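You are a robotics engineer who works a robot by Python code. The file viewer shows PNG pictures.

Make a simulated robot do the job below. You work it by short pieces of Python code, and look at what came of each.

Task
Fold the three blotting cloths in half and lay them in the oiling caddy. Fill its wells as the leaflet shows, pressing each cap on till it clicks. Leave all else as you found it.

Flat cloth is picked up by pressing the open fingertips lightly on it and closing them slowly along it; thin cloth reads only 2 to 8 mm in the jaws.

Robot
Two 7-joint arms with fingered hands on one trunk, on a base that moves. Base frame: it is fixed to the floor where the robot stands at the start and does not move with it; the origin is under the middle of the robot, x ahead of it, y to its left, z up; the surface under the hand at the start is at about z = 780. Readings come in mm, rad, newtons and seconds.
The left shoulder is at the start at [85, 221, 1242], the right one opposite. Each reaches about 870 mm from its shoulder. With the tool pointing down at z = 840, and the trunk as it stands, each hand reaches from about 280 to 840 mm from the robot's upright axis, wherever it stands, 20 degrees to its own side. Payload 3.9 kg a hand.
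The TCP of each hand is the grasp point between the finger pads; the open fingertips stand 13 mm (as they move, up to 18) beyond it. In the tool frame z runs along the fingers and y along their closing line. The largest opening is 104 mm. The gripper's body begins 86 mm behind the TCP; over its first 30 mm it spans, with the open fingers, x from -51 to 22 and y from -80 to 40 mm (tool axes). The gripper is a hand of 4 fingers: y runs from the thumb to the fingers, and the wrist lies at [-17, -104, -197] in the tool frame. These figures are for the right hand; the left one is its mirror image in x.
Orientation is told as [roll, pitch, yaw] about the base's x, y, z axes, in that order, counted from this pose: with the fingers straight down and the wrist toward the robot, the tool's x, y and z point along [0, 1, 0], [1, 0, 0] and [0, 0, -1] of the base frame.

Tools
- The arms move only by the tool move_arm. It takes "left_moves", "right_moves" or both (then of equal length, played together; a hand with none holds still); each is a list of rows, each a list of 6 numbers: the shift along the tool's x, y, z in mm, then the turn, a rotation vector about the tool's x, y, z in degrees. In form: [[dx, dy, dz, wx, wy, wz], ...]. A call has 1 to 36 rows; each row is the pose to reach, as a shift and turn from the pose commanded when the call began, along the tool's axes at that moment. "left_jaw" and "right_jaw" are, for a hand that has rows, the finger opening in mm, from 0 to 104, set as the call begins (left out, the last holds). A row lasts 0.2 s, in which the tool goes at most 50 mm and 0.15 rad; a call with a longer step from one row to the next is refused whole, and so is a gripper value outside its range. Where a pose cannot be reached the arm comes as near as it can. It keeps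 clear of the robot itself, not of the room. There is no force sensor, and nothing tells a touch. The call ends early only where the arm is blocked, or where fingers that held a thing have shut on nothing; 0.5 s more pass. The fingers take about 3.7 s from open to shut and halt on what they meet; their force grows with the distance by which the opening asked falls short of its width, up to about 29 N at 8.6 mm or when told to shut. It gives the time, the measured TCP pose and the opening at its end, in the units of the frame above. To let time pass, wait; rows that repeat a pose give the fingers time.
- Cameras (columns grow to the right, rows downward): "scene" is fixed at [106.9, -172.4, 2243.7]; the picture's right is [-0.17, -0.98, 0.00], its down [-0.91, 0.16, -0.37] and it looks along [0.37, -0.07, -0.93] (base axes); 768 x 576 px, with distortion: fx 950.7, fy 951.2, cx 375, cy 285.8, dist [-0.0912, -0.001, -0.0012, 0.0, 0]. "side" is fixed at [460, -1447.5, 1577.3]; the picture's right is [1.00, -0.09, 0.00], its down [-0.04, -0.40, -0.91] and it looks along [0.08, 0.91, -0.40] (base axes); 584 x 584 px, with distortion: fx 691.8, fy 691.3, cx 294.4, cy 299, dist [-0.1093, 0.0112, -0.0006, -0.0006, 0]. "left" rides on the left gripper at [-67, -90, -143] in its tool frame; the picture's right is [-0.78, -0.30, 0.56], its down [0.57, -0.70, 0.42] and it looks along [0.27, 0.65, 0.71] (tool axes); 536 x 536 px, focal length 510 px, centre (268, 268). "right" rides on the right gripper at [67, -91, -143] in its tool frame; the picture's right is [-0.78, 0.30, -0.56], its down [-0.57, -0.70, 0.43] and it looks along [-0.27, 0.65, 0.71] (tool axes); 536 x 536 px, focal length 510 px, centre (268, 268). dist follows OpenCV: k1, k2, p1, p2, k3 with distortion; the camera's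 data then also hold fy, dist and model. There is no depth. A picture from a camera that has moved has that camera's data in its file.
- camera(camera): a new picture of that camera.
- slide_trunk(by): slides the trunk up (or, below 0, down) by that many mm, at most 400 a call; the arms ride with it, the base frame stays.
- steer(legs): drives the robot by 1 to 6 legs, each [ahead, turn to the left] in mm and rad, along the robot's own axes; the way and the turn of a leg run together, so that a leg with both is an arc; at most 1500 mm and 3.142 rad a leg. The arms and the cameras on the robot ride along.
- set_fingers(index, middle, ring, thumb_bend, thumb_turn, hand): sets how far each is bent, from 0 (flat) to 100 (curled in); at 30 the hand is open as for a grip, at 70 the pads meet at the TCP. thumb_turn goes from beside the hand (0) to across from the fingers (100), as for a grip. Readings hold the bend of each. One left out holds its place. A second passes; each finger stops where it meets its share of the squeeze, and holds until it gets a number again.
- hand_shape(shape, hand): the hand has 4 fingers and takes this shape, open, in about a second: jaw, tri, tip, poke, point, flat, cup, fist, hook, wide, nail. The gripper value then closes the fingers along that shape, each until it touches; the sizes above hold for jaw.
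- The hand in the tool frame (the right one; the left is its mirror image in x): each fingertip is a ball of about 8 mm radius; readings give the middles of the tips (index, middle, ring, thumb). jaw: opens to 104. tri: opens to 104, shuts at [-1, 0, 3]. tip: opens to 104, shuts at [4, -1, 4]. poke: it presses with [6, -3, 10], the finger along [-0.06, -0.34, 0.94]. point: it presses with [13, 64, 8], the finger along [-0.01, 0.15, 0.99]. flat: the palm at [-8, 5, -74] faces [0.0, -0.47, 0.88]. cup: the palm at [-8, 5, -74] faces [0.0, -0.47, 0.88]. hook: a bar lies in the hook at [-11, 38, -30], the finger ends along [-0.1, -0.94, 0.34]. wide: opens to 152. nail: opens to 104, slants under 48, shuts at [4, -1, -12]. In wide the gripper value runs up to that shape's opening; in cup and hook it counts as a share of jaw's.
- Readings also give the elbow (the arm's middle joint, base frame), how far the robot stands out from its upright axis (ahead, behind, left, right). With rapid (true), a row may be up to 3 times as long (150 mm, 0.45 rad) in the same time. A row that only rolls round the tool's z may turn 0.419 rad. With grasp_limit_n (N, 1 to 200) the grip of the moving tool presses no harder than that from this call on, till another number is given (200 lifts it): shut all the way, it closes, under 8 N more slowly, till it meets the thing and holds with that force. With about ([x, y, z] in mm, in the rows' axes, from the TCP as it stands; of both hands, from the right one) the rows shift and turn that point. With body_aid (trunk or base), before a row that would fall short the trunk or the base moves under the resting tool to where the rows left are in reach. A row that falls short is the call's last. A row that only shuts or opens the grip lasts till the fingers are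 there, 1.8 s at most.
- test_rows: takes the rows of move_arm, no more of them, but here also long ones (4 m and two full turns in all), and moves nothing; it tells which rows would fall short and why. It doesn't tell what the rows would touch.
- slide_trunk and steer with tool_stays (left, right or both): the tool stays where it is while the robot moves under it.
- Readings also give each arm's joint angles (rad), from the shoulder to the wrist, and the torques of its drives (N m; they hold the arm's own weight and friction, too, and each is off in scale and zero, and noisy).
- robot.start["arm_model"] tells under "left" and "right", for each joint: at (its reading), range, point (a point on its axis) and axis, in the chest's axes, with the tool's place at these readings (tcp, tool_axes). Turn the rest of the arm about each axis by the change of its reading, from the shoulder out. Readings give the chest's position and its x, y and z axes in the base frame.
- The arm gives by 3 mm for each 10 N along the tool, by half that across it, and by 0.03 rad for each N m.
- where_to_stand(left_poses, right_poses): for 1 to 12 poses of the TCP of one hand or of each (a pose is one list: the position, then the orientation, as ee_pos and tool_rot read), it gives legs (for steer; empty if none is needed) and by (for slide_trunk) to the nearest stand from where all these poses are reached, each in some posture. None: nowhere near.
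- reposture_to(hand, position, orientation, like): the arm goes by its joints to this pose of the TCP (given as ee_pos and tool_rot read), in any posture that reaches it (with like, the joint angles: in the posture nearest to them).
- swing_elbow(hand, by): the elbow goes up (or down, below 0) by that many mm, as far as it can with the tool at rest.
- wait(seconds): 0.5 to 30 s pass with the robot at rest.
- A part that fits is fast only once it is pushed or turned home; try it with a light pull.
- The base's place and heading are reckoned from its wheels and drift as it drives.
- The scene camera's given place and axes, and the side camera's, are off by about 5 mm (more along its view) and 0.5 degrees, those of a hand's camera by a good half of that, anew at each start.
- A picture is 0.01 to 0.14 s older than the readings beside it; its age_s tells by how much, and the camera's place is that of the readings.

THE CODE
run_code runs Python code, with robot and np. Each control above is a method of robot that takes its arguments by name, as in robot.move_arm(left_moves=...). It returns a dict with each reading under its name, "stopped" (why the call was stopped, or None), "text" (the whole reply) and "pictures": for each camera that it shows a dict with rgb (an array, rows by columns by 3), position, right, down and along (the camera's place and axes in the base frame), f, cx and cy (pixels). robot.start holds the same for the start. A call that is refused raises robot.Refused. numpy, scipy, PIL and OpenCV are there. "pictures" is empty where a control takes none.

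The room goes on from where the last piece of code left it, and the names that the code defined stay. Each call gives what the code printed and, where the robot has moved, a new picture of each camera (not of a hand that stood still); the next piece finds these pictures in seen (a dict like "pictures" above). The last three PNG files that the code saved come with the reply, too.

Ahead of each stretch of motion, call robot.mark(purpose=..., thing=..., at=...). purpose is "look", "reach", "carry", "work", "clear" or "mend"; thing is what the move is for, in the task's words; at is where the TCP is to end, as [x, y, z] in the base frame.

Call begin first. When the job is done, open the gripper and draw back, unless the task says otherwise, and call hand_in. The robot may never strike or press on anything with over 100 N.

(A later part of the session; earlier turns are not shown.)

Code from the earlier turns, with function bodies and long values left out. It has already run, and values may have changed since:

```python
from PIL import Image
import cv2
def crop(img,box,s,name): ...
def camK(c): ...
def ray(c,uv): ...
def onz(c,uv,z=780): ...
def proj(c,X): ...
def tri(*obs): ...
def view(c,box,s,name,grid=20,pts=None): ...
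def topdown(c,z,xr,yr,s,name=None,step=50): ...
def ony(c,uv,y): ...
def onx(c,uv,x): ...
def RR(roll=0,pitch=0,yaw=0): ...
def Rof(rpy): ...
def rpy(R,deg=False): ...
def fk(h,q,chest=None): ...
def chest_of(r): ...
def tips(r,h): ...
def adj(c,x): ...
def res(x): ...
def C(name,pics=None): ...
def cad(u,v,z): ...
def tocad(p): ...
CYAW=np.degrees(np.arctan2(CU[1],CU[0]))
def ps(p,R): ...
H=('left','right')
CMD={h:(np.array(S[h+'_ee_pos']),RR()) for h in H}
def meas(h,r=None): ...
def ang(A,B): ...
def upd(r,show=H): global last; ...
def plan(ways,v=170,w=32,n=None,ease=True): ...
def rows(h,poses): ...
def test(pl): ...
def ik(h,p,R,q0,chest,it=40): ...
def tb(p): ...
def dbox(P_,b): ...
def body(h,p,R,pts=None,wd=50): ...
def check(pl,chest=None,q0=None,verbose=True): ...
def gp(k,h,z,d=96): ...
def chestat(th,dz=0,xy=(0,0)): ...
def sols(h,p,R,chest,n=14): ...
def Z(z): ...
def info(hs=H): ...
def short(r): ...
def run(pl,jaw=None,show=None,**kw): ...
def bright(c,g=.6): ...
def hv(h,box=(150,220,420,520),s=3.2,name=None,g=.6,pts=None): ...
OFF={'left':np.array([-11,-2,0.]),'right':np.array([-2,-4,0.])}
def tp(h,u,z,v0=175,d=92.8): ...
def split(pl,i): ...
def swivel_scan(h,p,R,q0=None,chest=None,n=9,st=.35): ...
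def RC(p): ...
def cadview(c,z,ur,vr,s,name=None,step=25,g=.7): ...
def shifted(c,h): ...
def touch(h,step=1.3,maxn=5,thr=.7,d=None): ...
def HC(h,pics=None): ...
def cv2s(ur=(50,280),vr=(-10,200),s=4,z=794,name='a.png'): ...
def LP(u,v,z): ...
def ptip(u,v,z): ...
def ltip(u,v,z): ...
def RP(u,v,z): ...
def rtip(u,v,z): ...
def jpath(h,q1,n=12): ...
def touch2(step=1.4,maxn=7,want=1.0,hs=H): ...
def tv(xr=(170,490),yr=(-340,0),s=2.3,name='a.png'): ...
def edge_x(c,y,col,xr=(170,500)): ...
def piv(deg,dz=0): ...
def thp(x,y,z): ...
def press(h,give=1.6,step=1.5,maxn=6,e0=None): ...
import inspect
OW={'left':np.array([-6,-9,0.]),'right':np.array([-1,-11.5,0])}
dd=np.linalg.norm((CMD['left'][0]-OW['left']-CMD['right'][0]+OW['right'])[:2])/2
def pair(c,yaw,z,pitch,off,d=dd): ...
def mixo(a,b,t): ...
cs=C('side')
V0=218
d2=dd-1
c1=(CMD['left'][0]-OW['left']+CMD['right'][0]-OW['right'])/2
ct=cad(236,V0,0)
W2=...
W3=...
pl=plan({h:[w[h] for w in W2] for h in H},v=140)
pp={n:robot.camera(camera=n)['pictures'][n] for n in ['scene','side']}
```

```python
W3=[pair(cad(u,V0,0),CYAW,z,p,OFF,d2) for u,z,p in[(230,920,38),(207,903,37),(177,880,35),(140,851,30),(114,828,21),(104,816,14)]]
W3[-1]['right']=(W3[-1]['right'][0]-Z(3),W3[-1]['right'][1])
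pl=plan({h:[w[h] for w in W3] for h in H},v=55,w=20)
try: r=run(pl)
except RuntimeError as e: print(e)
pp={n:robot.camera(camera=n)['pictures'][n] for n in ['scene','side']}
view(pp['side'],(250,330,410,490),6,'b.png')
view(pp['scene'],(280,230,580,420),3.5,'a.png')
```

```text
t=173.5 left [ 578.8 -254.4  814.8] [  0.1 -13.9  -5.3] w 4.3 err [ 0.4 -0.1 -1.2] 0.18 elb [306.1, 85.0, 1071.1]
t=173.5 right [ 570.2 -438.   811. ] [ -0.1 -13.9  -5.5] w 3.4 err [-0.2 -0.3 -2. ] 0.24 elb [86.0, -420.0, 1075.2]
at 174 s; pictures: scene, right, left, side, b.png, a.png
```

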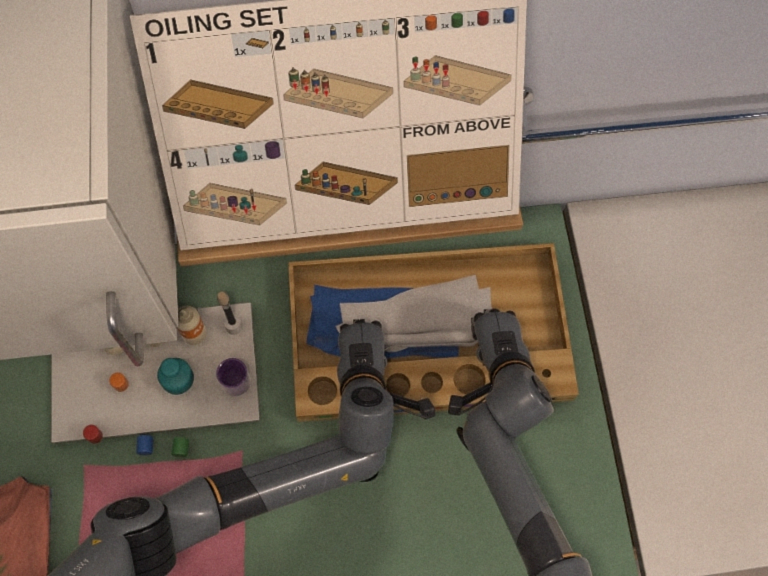

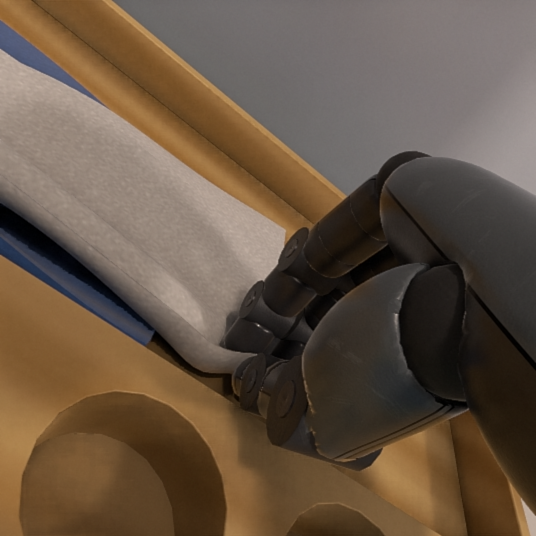

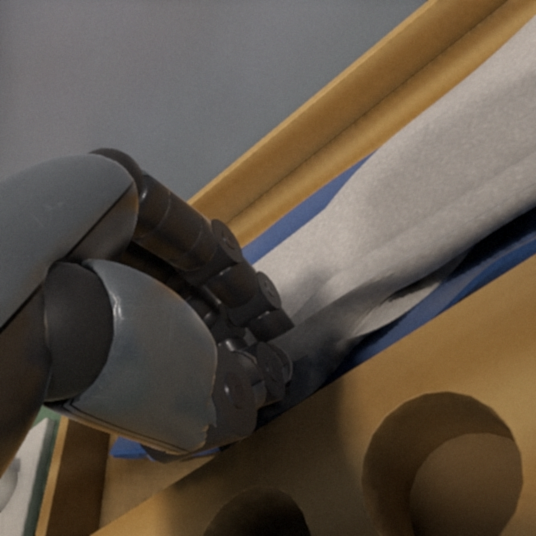

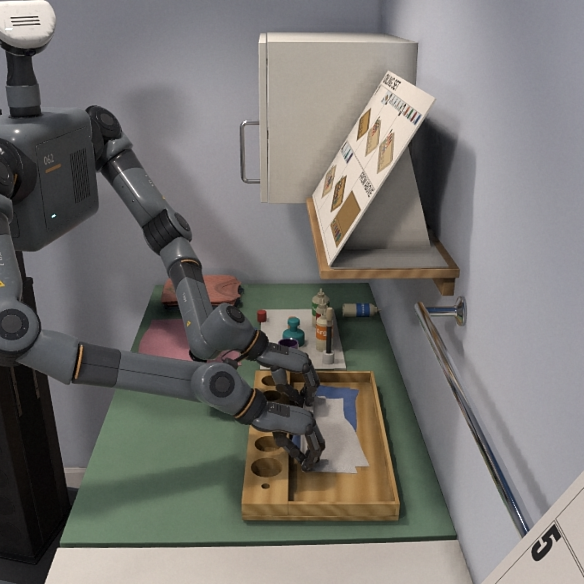

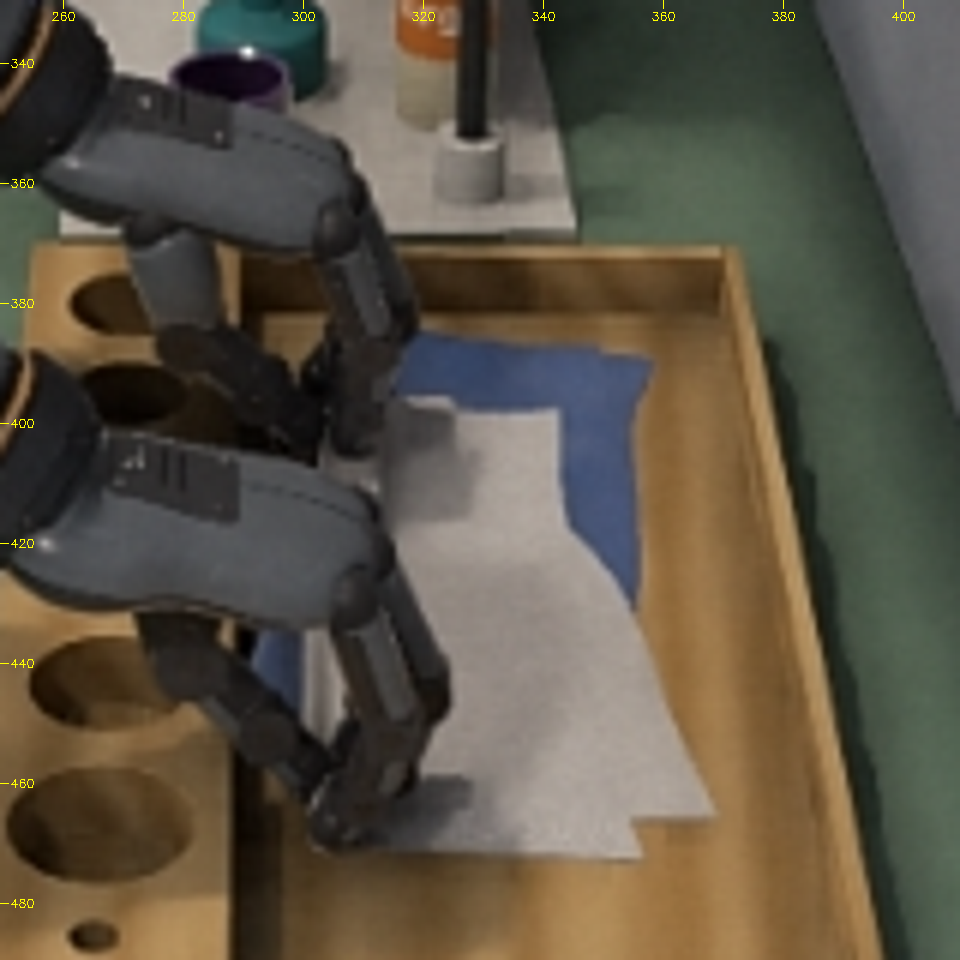

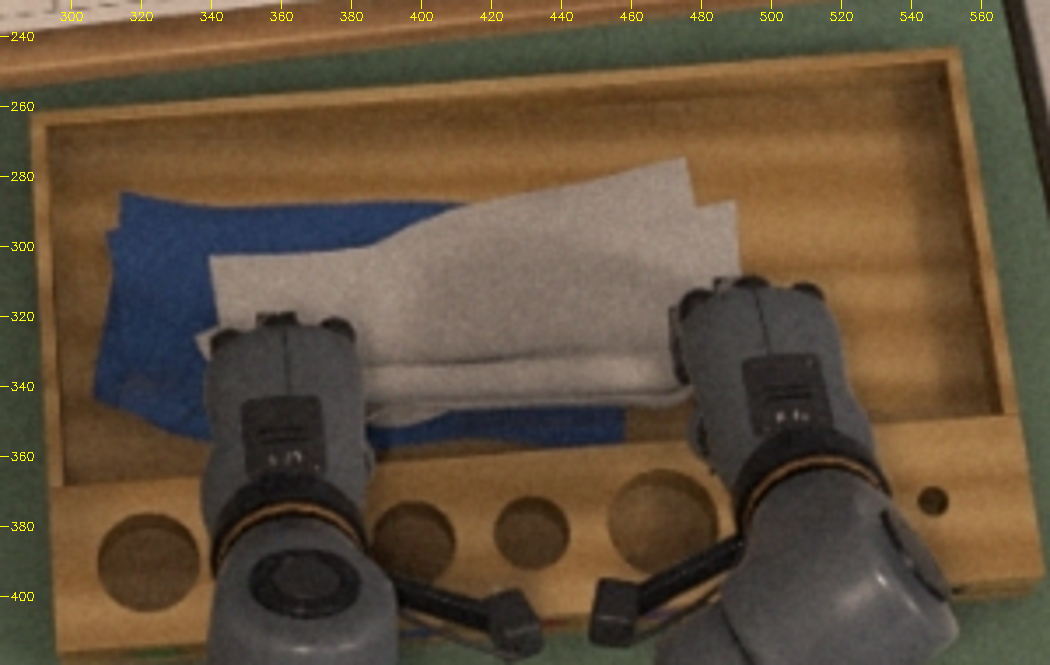

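```python
cv2s((50,280),(20,380),3,798,'a.png')
view(bright(seen['left'],.6),(220,130,536,440),3.2,'b.png')
view(bright(seen['right'],.7),(0,40,320,420),2.8,'c.png')
for h in H: print(h,tocad(meas(h)[0]-OFF[h]))
```

```text
left [104.4 126.9 814.8]
right [103.8 309.4 811. ]
at 174 s; pictures: a.png, b.png, c.png
```

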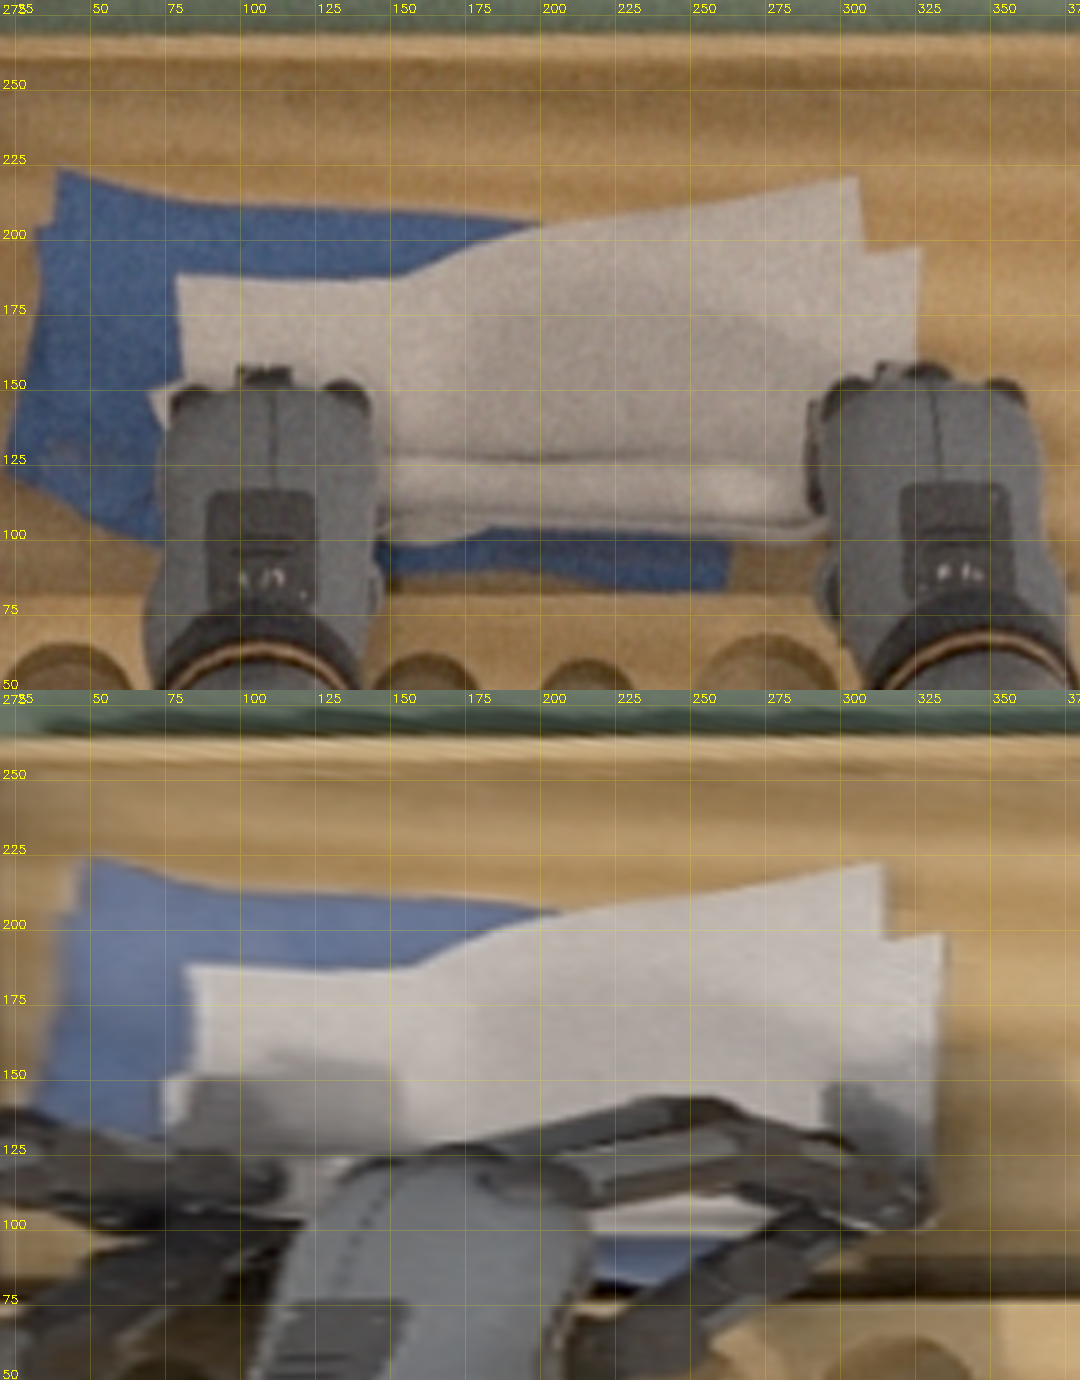

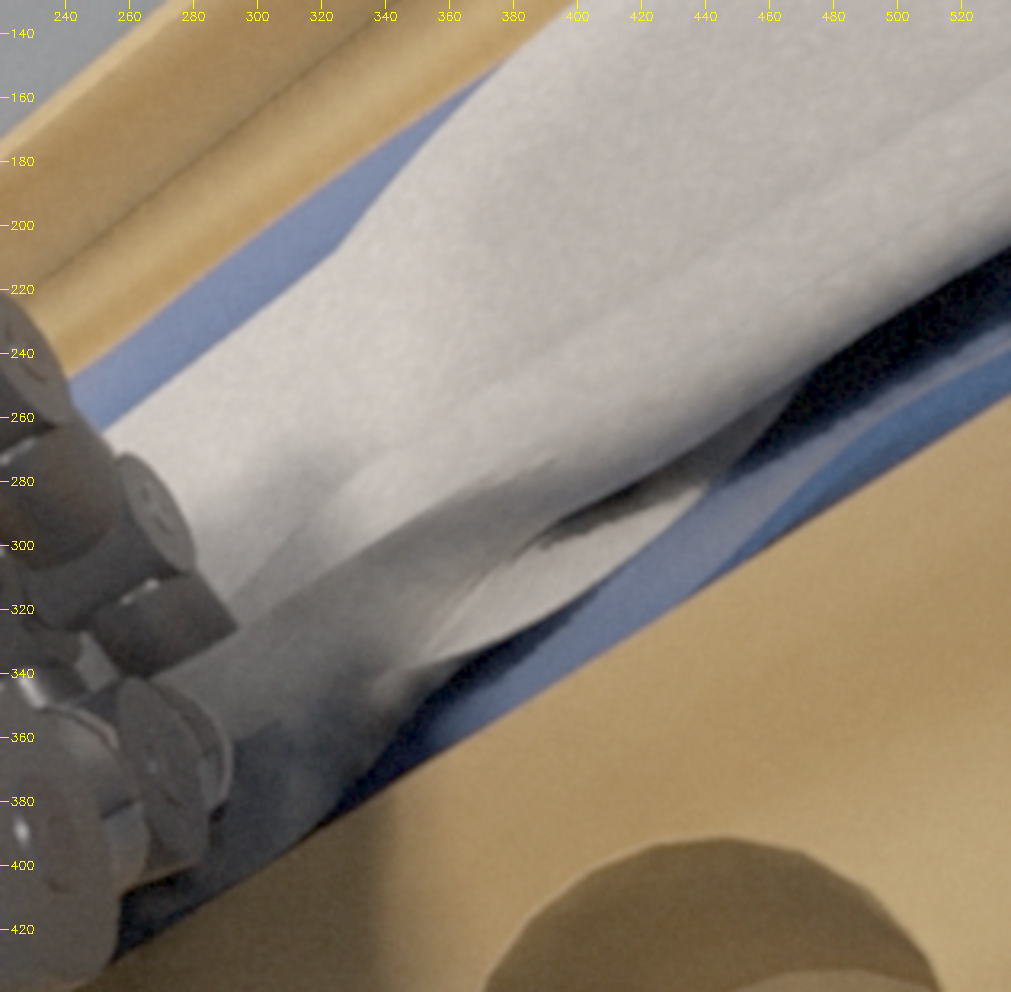

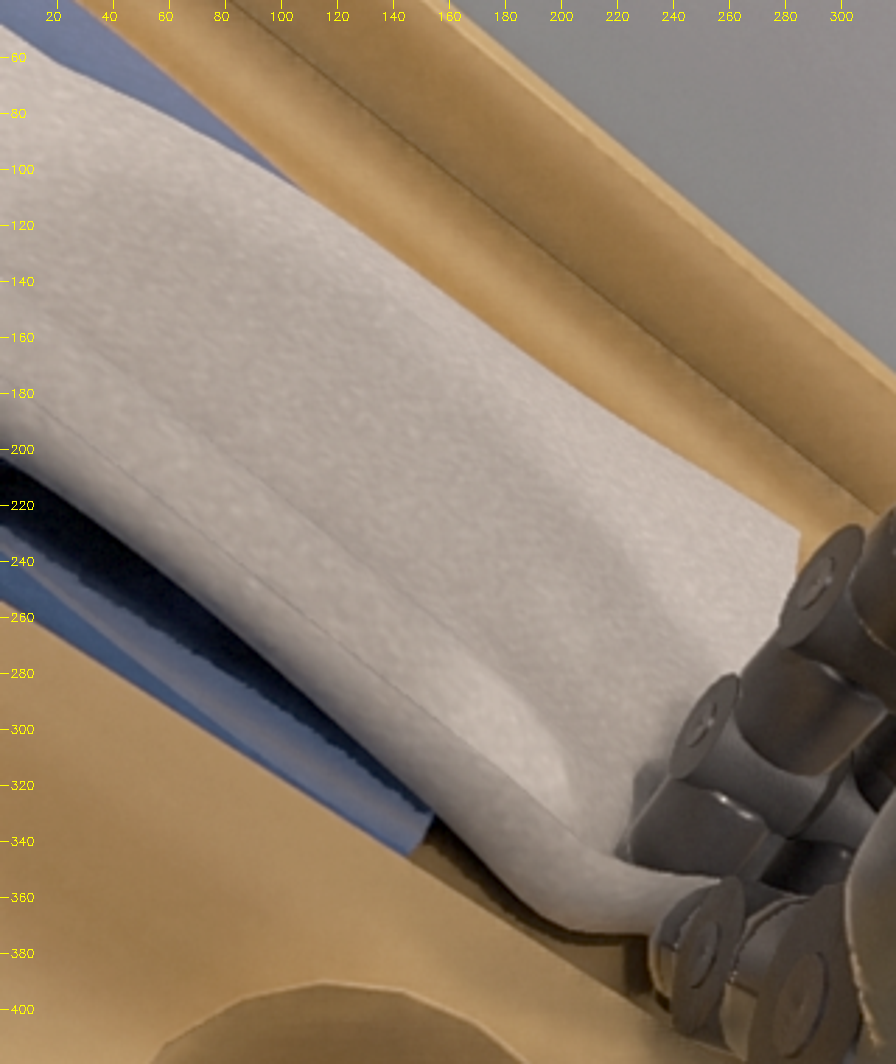

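```python
def stretch(img,lo,hi):
    g=img.astype(float).mean(2);g=cv2.GaussianBlur(g,(0,0),.8)
    return np.repeat(np.clip((g-lo)/(hi-lo)*255,0,255)[...,None],3,2).astype(np.uint8)
def avg(n,k=8):
    ims=[robot.camera(camera=n)['pictures'][n] for i in range(k)]
    c=dict(ims[0]);c['rgb']=np.mean([i['rgb'].astype(float) for i in ims],0).round().astype(np.uint8);return c
A={n:avg(n,5) for n in ['scene','side','left','right']}
view(stretch(A['scene']['rgb'],90,175),(325,265,500,360),6.5,'a.png')
view(stretch(A['left']['rgb'],90,200),(220,20,536,340),3.2,'b.png')
view(stretch(A['side']['rgb'],120,200),(305,385,380,480),9,'c.png')
```

```text
at 174 s; pictures: a.png, b.png, c.png
```

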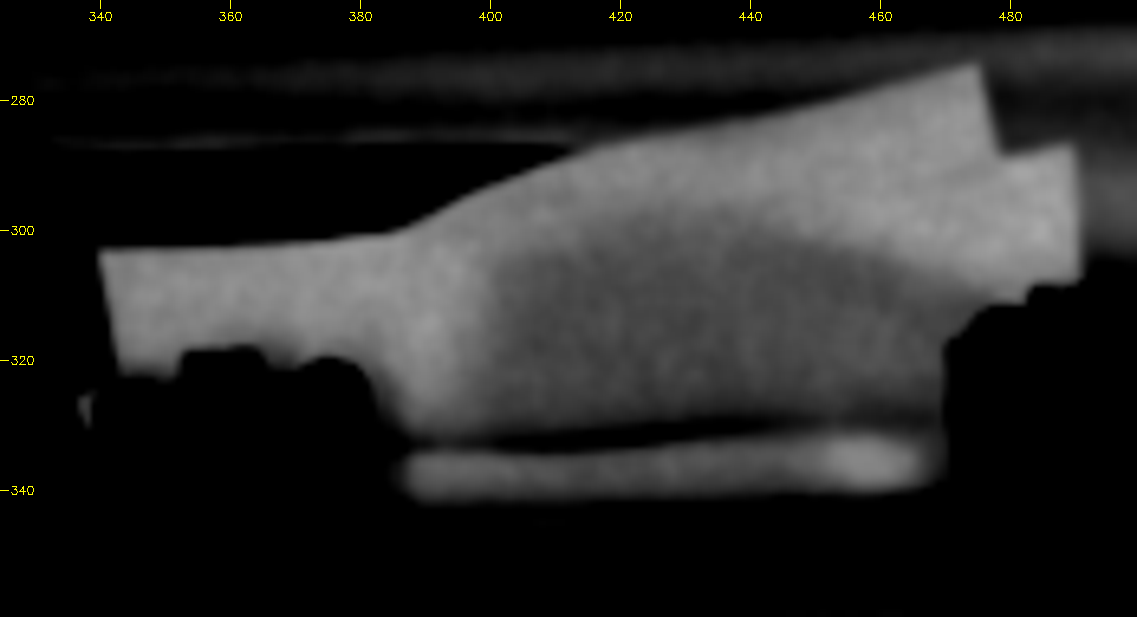

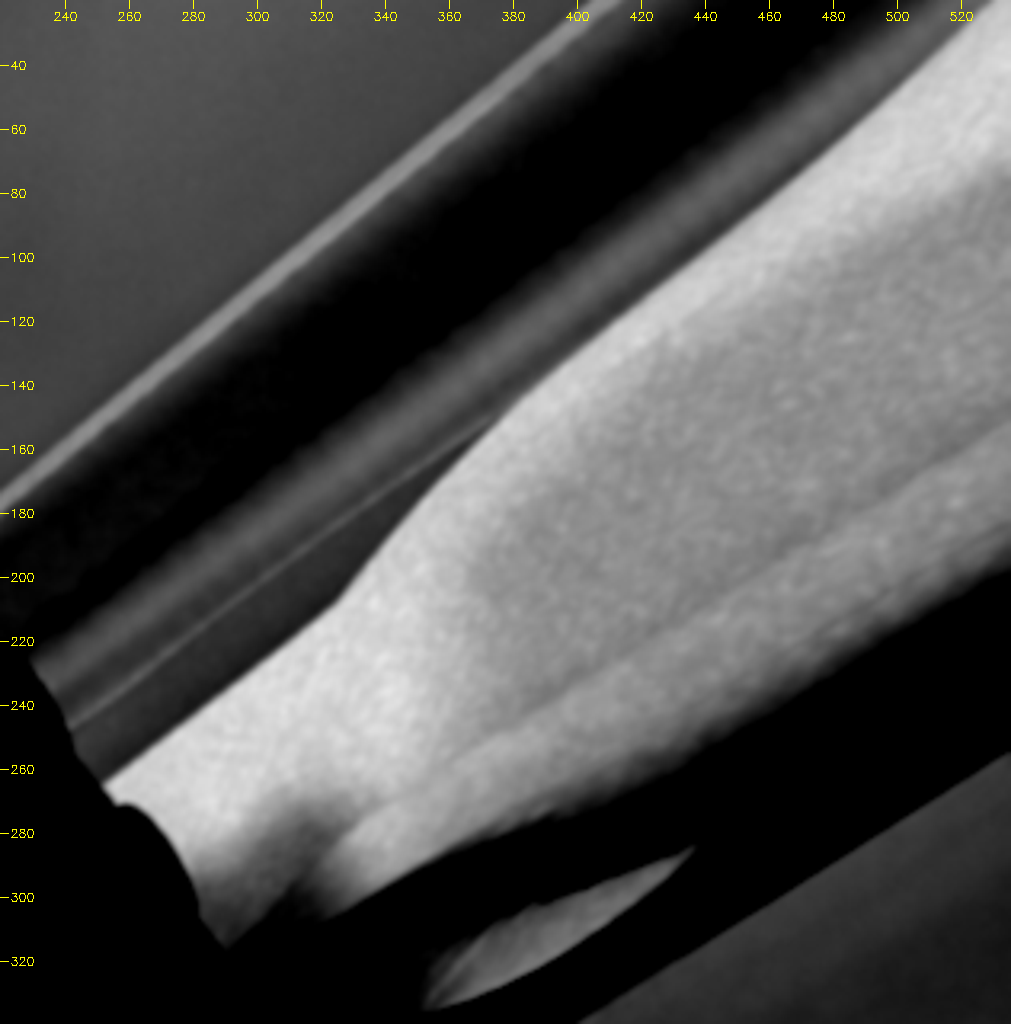

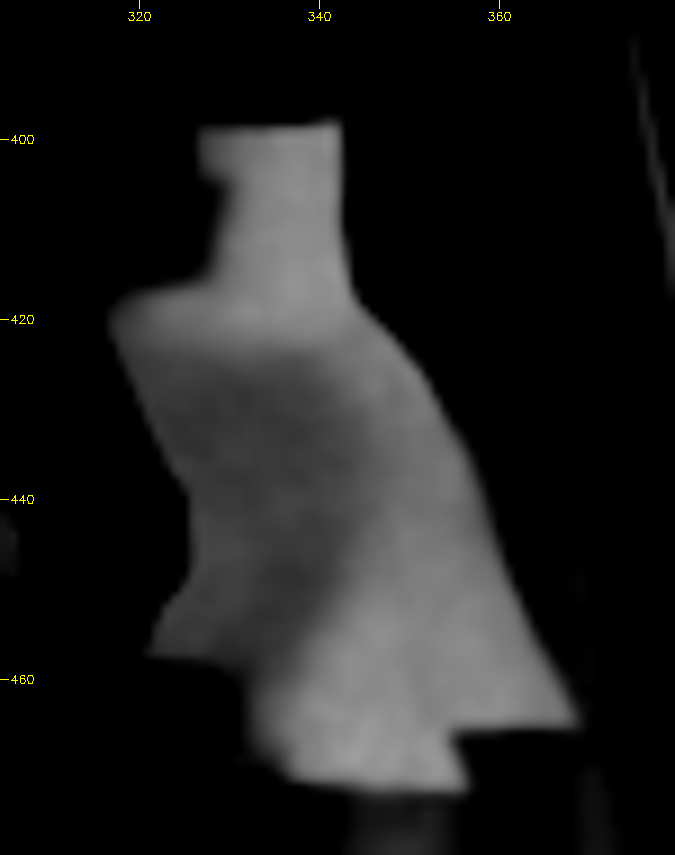

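```python
def hp(h,u,z,p,V=None,d=None):
    V=V0 if V is None else V;d=d2 if d is None else d
    return (cad(u,V+(-d if h=='left' else d),z)+OFF[h],RC(p))
Wl=[hp('left',*a) for a in[(128,858,20),(160,915,28),(200,938,35),(240,922,39)]]
Wr=[hp('right',*a) for a in[(132,858,20),(168,917,28),(200,945,35),(226,932,39)]]
pl=plan({'left':Wl,'right':Wr},v=85,w=25)
check(pl);test(pl)
robot.mark(purpose='mend',thing='white blotting cloth',at=Wr[-1][0].tolist())
try: r=run(pl)
except RuntimeError as e: print(e)
pp={n:robot.camera(camera=n)['pictures'][n] for n in ['scene','side']}
view(bright(pp['side'],.8),(270,310,420,480),6,'b.png')
view(bright(pp['scene'],.8),(280,220,580,400),3.5,'a.png')
```

```text
left N 15 ikerr 0.2 q [0.99, -0.06, -1.28, 0.48, -0.52, -0.94, 1.99] elb [ 335.    41.7 1125.1] {}
right N 15 ikerr 0.2 q [0.54, 0.39, -0.41, 1.0, -0.02, -0.09, 0.6] elb [ 152.1 -365.3 1068.1] {}
arm-arm (6, 0)
test 15 every row is in reach
left fingertips at the last pose, as now bent (base frame): [[727.0, -276.0, 926.0], [726.0, -257.0, 924.0], [721.0, -237.0, 924.0], [714.0, -269.0, 921.0]]
right fingertips at the last pose, as now bent (base frame): [[703.0, -443.0, 932.0], [701.0, -462.0, 932.0], [692.0, -480.0, 932.0], [690.0, -450.0, 927.0]]
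t=177.0 left [ 714.9 -267.5  920. ] [  0.1 -38.8  -5.3] w 4.0 err [ 1.1 -0.5 -2. ] 0.24 elb [333.1, 38.0, 1126.1]
t=177.0 right [ 692.4 -449.3  929.1] [  0.2 -38.9  -5.6] w 3.4 err [ 0.5 -0.2 -2.9] 0.22 elb [152.8, -362.9, 1066.8]
at 178 s; pictures: scene, right, left, side, b.png, a.png
```

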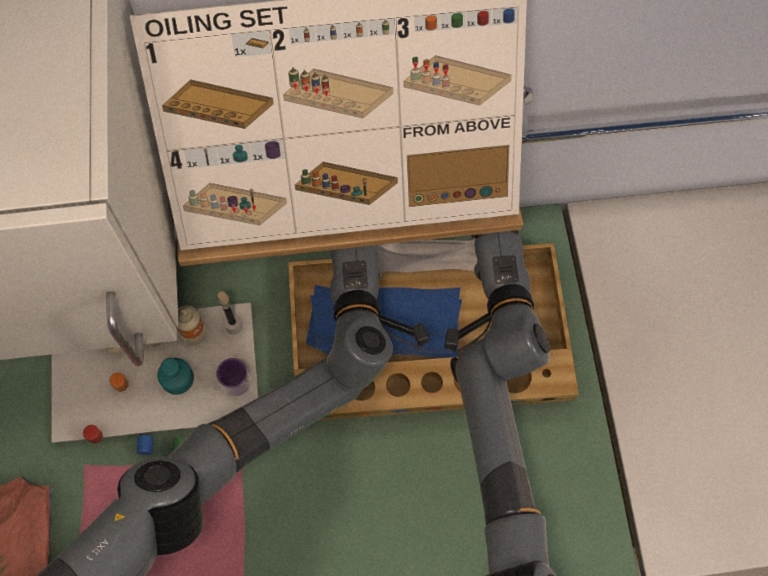

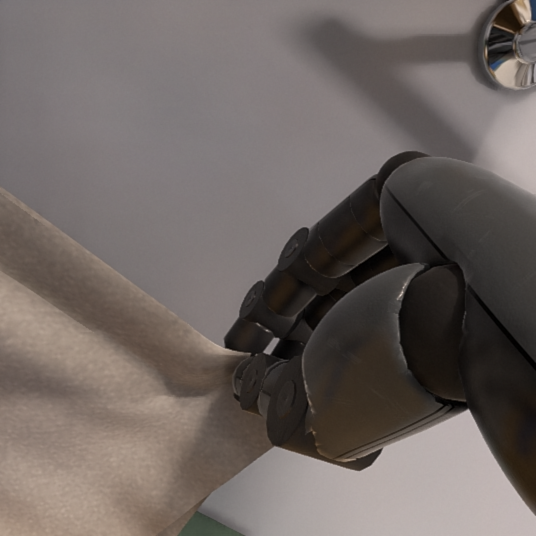

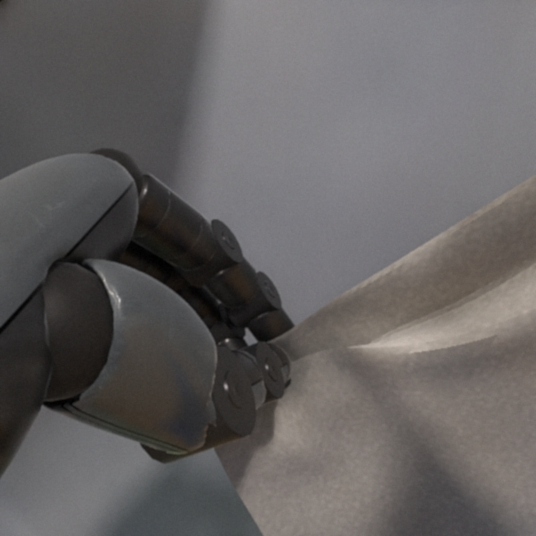

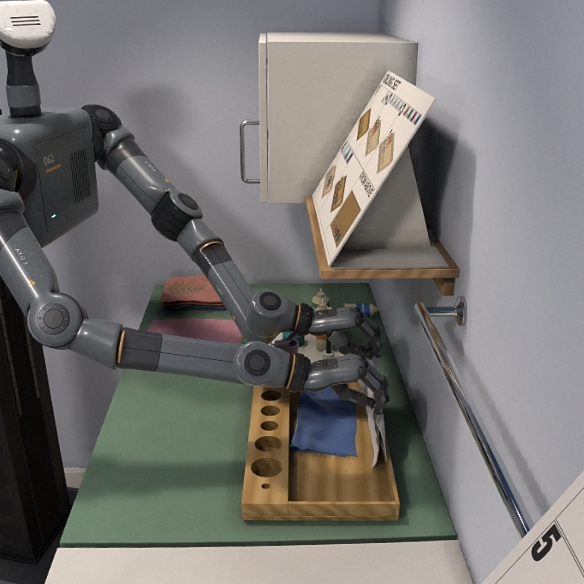

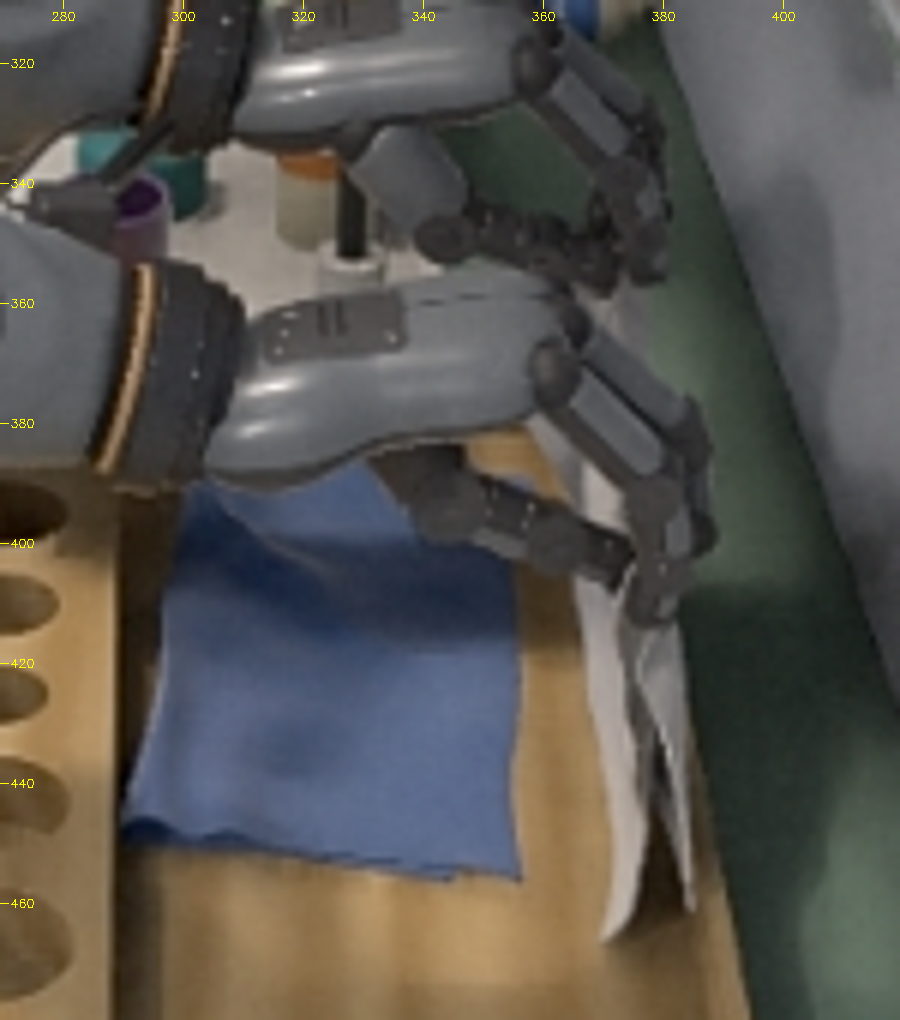

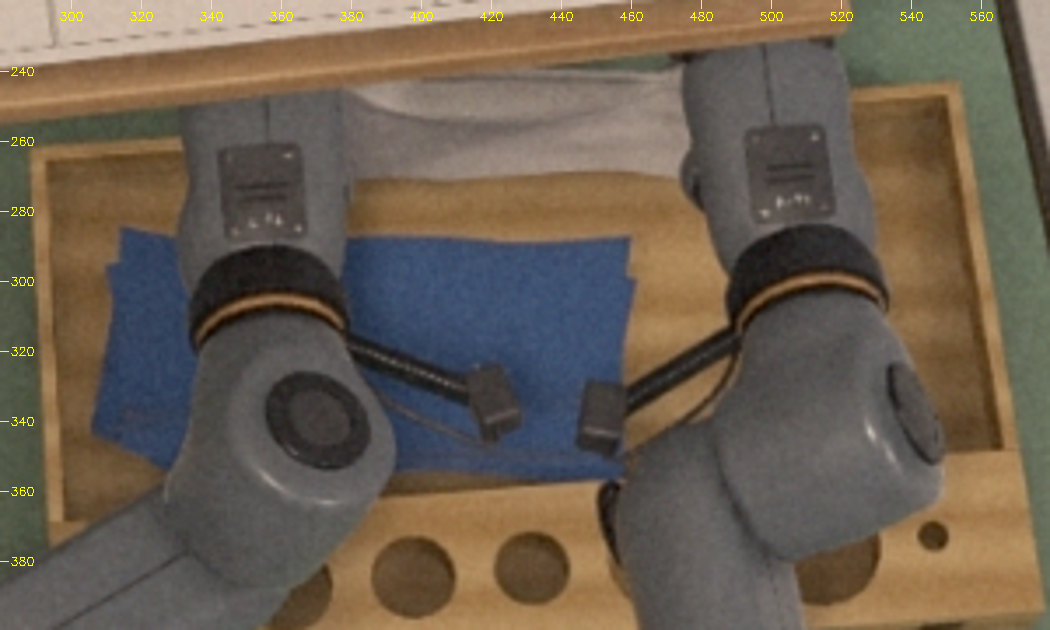

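```python
cs=C('side');cc=C('scene')
out=np.array([(370,466),(370.5,452),(368.5,437),(366.5,420),(365.5,407),(364.5,394),(361,386),(357.5,380)])
for uv in [(382,270.5),(400,271),(420,271),(440,269.5),(455,268.5),(474,271)]:
    best=[]
    for z in np.arange(792,880,1.):
        X=onz(cc,uv,z);q=proj(cs,X[None])[0]
        best.append((abs(q[0]-np.interp(q[1],out[::-1,1],out[::-1,0])),z,q))
    e,z,q=min(best,key=lambda t:t[0]);print(uv,tocad(onz(cc,uv,z)),q,round(e,2))
for v in (80,100,120): print(v,[tocad(X) for X in [min((onz(cs,(357.5,380),z) for z in np.arange(780,900)),key=lambda X:abs(tocad(X)[1]-v))]])
for uv in [(370,466),(385,461)]:
  for v in (305,325): print(uv,v,[tocad(X) for X in [min((onz(cs,uv,z) for z in np.arange(780,900)),key=lambda X:abs(tocad(X)[1]-v))]])
```

```text
(382, 270.5) [229.2 151.6 823. ] [365.3 405.5] 0.04
(400, 271) [228.7 181.1 817. ] [366.2 416.2] 0.02
(420, 271) [228.3 214.1 812. ] [367.4 427.8] 0.01
(440, 269.5) [227.2 246.7 815. ] [368.5 436.3] 0.04
(455, 268.5) [226.6 271.3 816. ] [369.4 443.6] 0.04
(474, 271) [225.7 303.9 802. ] [370.1 460.4] 0.05
80 [array([218.3,  80.3, 840. ])]
100 [array([216.1, 100.7, 852. ])]
120 [array([214.2, 119.4, 863. ])]
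(370, 466) 305 [array([226. , 304.6, 790. ])]
(370, 466) 325 [array([223.2, 325.5, 806. ])]
(385, 461) 305 [array([252.6, 305.5, 802. ])]
(385, 461) 325 [array([249.4, 325.4, 817. ])]
at 178 s; pictures: none, as the robot has not moved
```

```python
def two(l,r,D=182.,V=None):
    V=V0 if V is None else V
    d=np.sqrt(D**2-(l[0]-r[0])**2-(l[1]-r[1])**2)/2
    return {'left':hp('left',*l,V=V,d=d),'right':hp('right',*r,V=V,d=d)}
W=[two(l,r) for l,r in [((240,900,39),(214,923,38)),((226,883,38),(198,906,37)),((200,872,36),(174,885,35)),((165,856,32),(144,858,30)),((128,834,23),(117,832,22)),((101,817,14),(102,813,14))]]
pl=plan({h:[w[h] for w in W] for h in H},v=50,w=20)
check(pl);r=robot.test_rows(**{h+'_moves':rows(h,pl[h]) for h in H});print(r['text'][:200])
if 'every row' in r['text']:
    robot.mark(purpose='carry',thing='white blotting cloth',at=W[-1]['right'][0].tolist())
    try: r=run(pl)
    except RuntimeError as e: print(e)
pp={n:robot.camera(camera=n)['pictures'][n] for n in ['scene','side']}
a=cadview(C('scene',pp),798,(50,280),(20,380),3);b=cadview(C('side',pp),798,(50,280),(20,380),3)
Image.fromarray(np.vstack([a,b])).save('a.png')
```

```text
left N 22 ikerr 0.3 q [0.71, 0.0, -1.19, 0.93, -0.26, -1.13, 1.66] elb [ 306.4   88.3 1070.2] {}
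right N 22 ikerr 0.2 q [0.38, 0.67, -0.71, 1.31, 0.3, -0.43, 0.62] elb [  83.5 -420.4 1074.6] {}
arm-arm (4, 14)
every row is in reach
left fingertips at the last pose, as now bent (base frame): [[590.0, -263.0, 815.0], [588.0, -244.0, 814.0], [584.0, -224.0, 817.0], [577.0, -256.0, 817.0]]
right fingertips at t
t=182.5 left [ 576.1 -254.   815.7] [  0.3 -14.1  -5.5] w 4.0 err [ 0.7  0.2 -1.3] 0.3 elb [365.3, 85.3, 1129.9]
t=182.5 right [ 569.  -437.7  811.6] [  0.  -13.9  -5.6] w 3.1 err [ 0.6 -0.3 -1.4] 0.27 elb [85.0, -422.0, 1076.1]
at 183 s; pictures: scene, right, left, side, a.png
```

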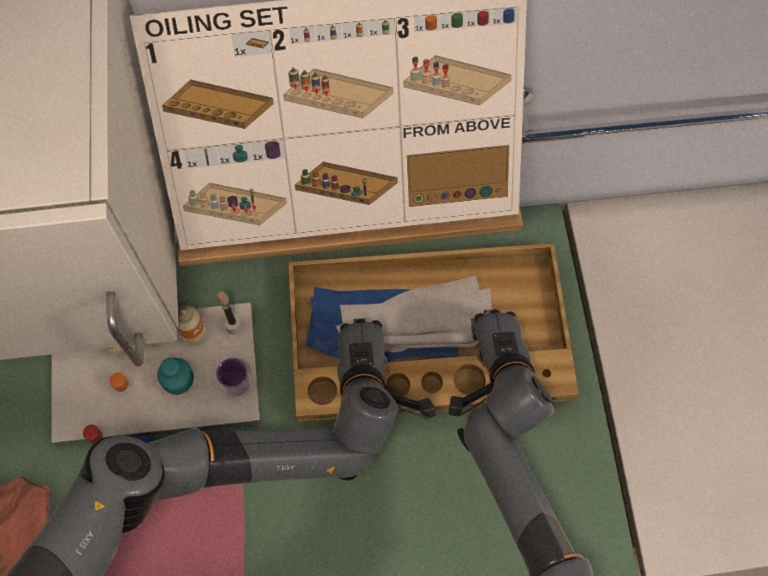

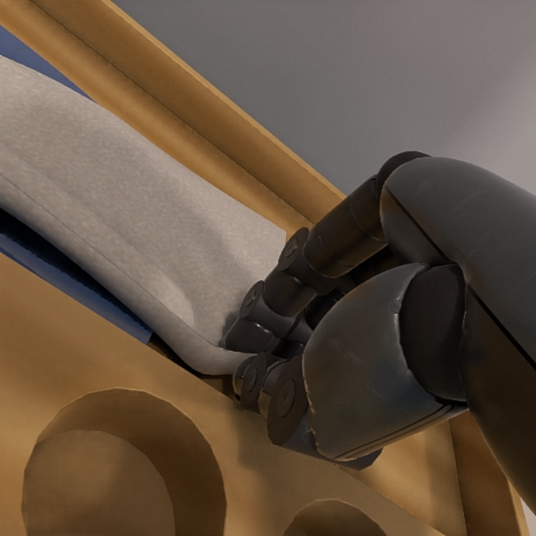

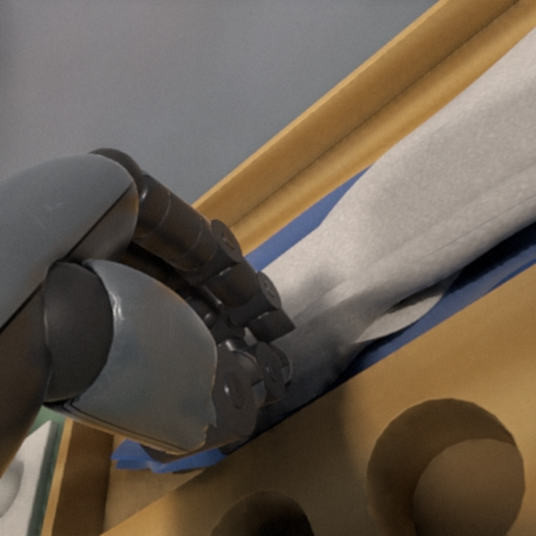

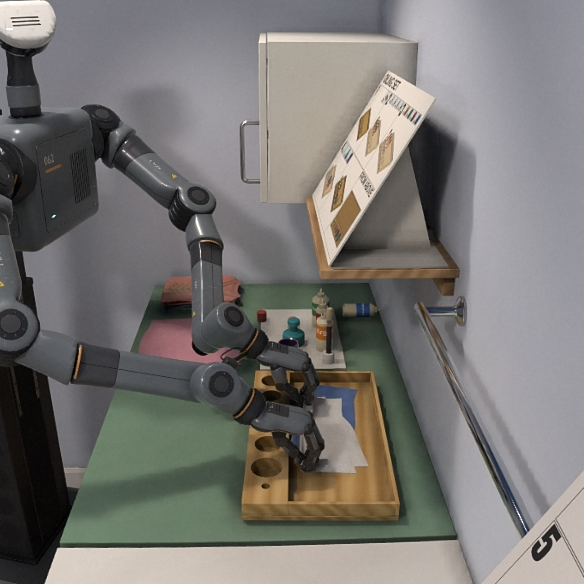

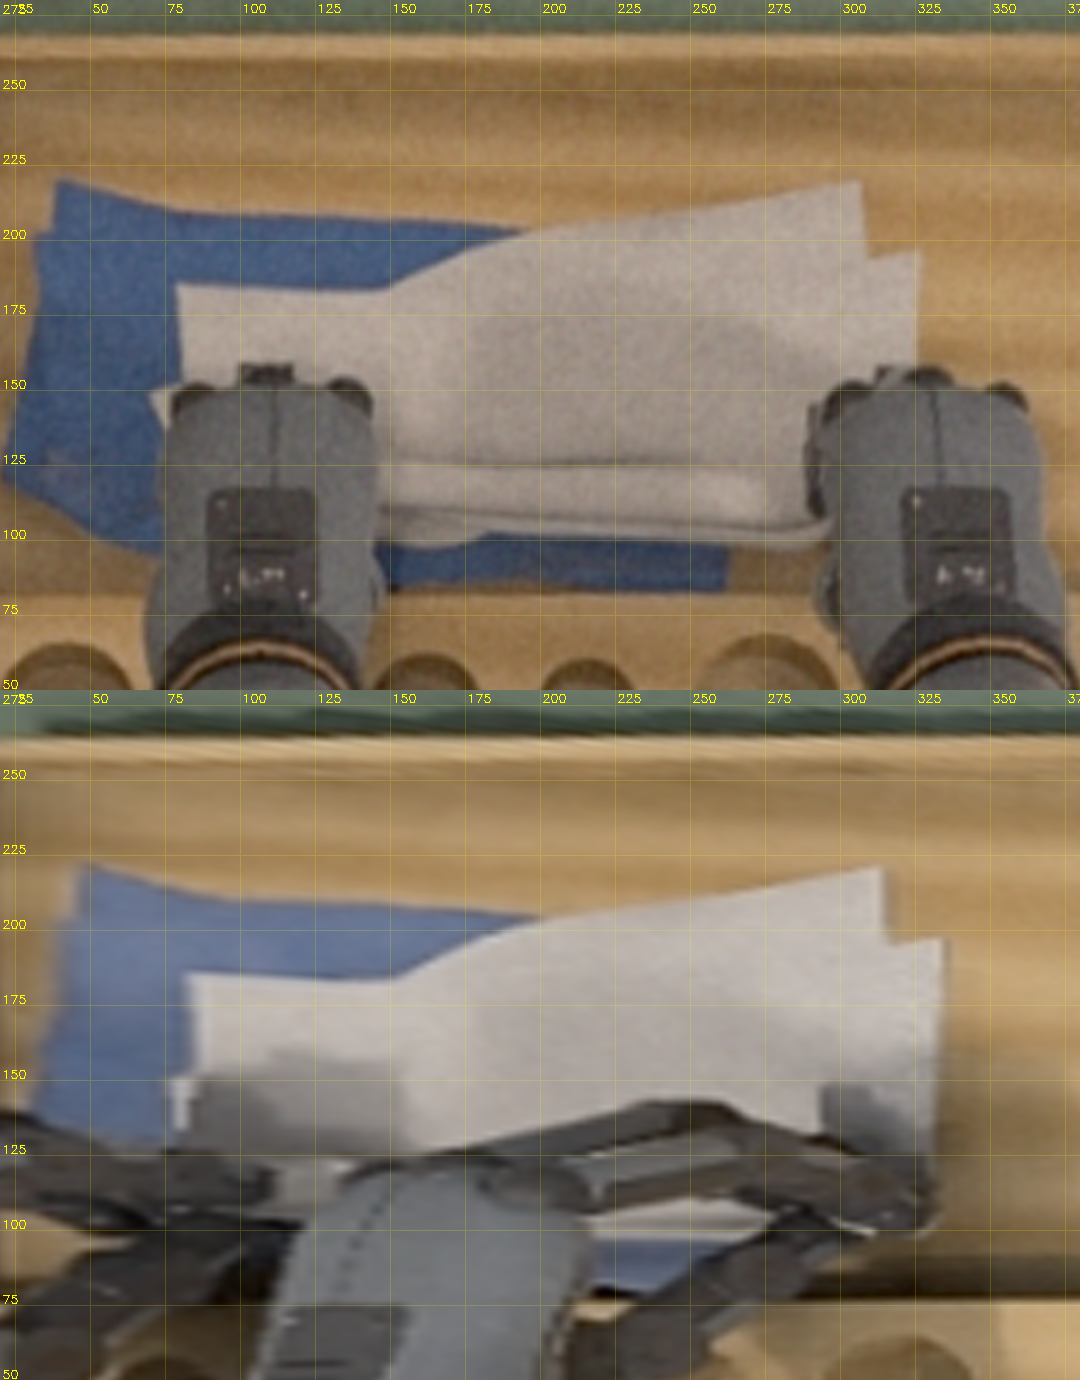

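```python
robot.mark(purpose='clear',thing='white blotting cloth',at=hp('right',112,885,14)[0].tolist())
pl={h:[CMD[h],CMD[h]]+[hp(h,u,CMD[h][0][2]+dz,14) for u,dz in[(103,2),(106,7),(109,15),(112,27),(114,42),(114,57),(113,67),(112,72)]] for h in H}
try: r=run(pl,jaw=40)
except RuntimeError as e: print(e)
pp={n:robot.camera(camera=n)['pictures'][n] for n in ['scene','side']}
a=cadview(C('scene',pp),798,(50,280),(20,380),3);b=cadview(C('side',pp),798,(50,280),(20,380),3)
Image.fromarray(np.vstack([a,b])).save('a.png')
```

```text
t=189.8 left [ 587.2 -255.2  888.1] [  0.3 -14.1  -5.5] w 41.5 err [ 0.8 -0.1 -0.9] 0.3 elb [391.9, 104.1, 1159.9]
t=189.8 right [ 578.  -439.2  883.3] [  0.  -13.8  -5.3] w 41.9 err [-0.4 -0.7 -1.7] 0.21 elb [82.9, -448.9, 1103.1]
at 190 s; pictures: scene, right, left, side, a.png
```

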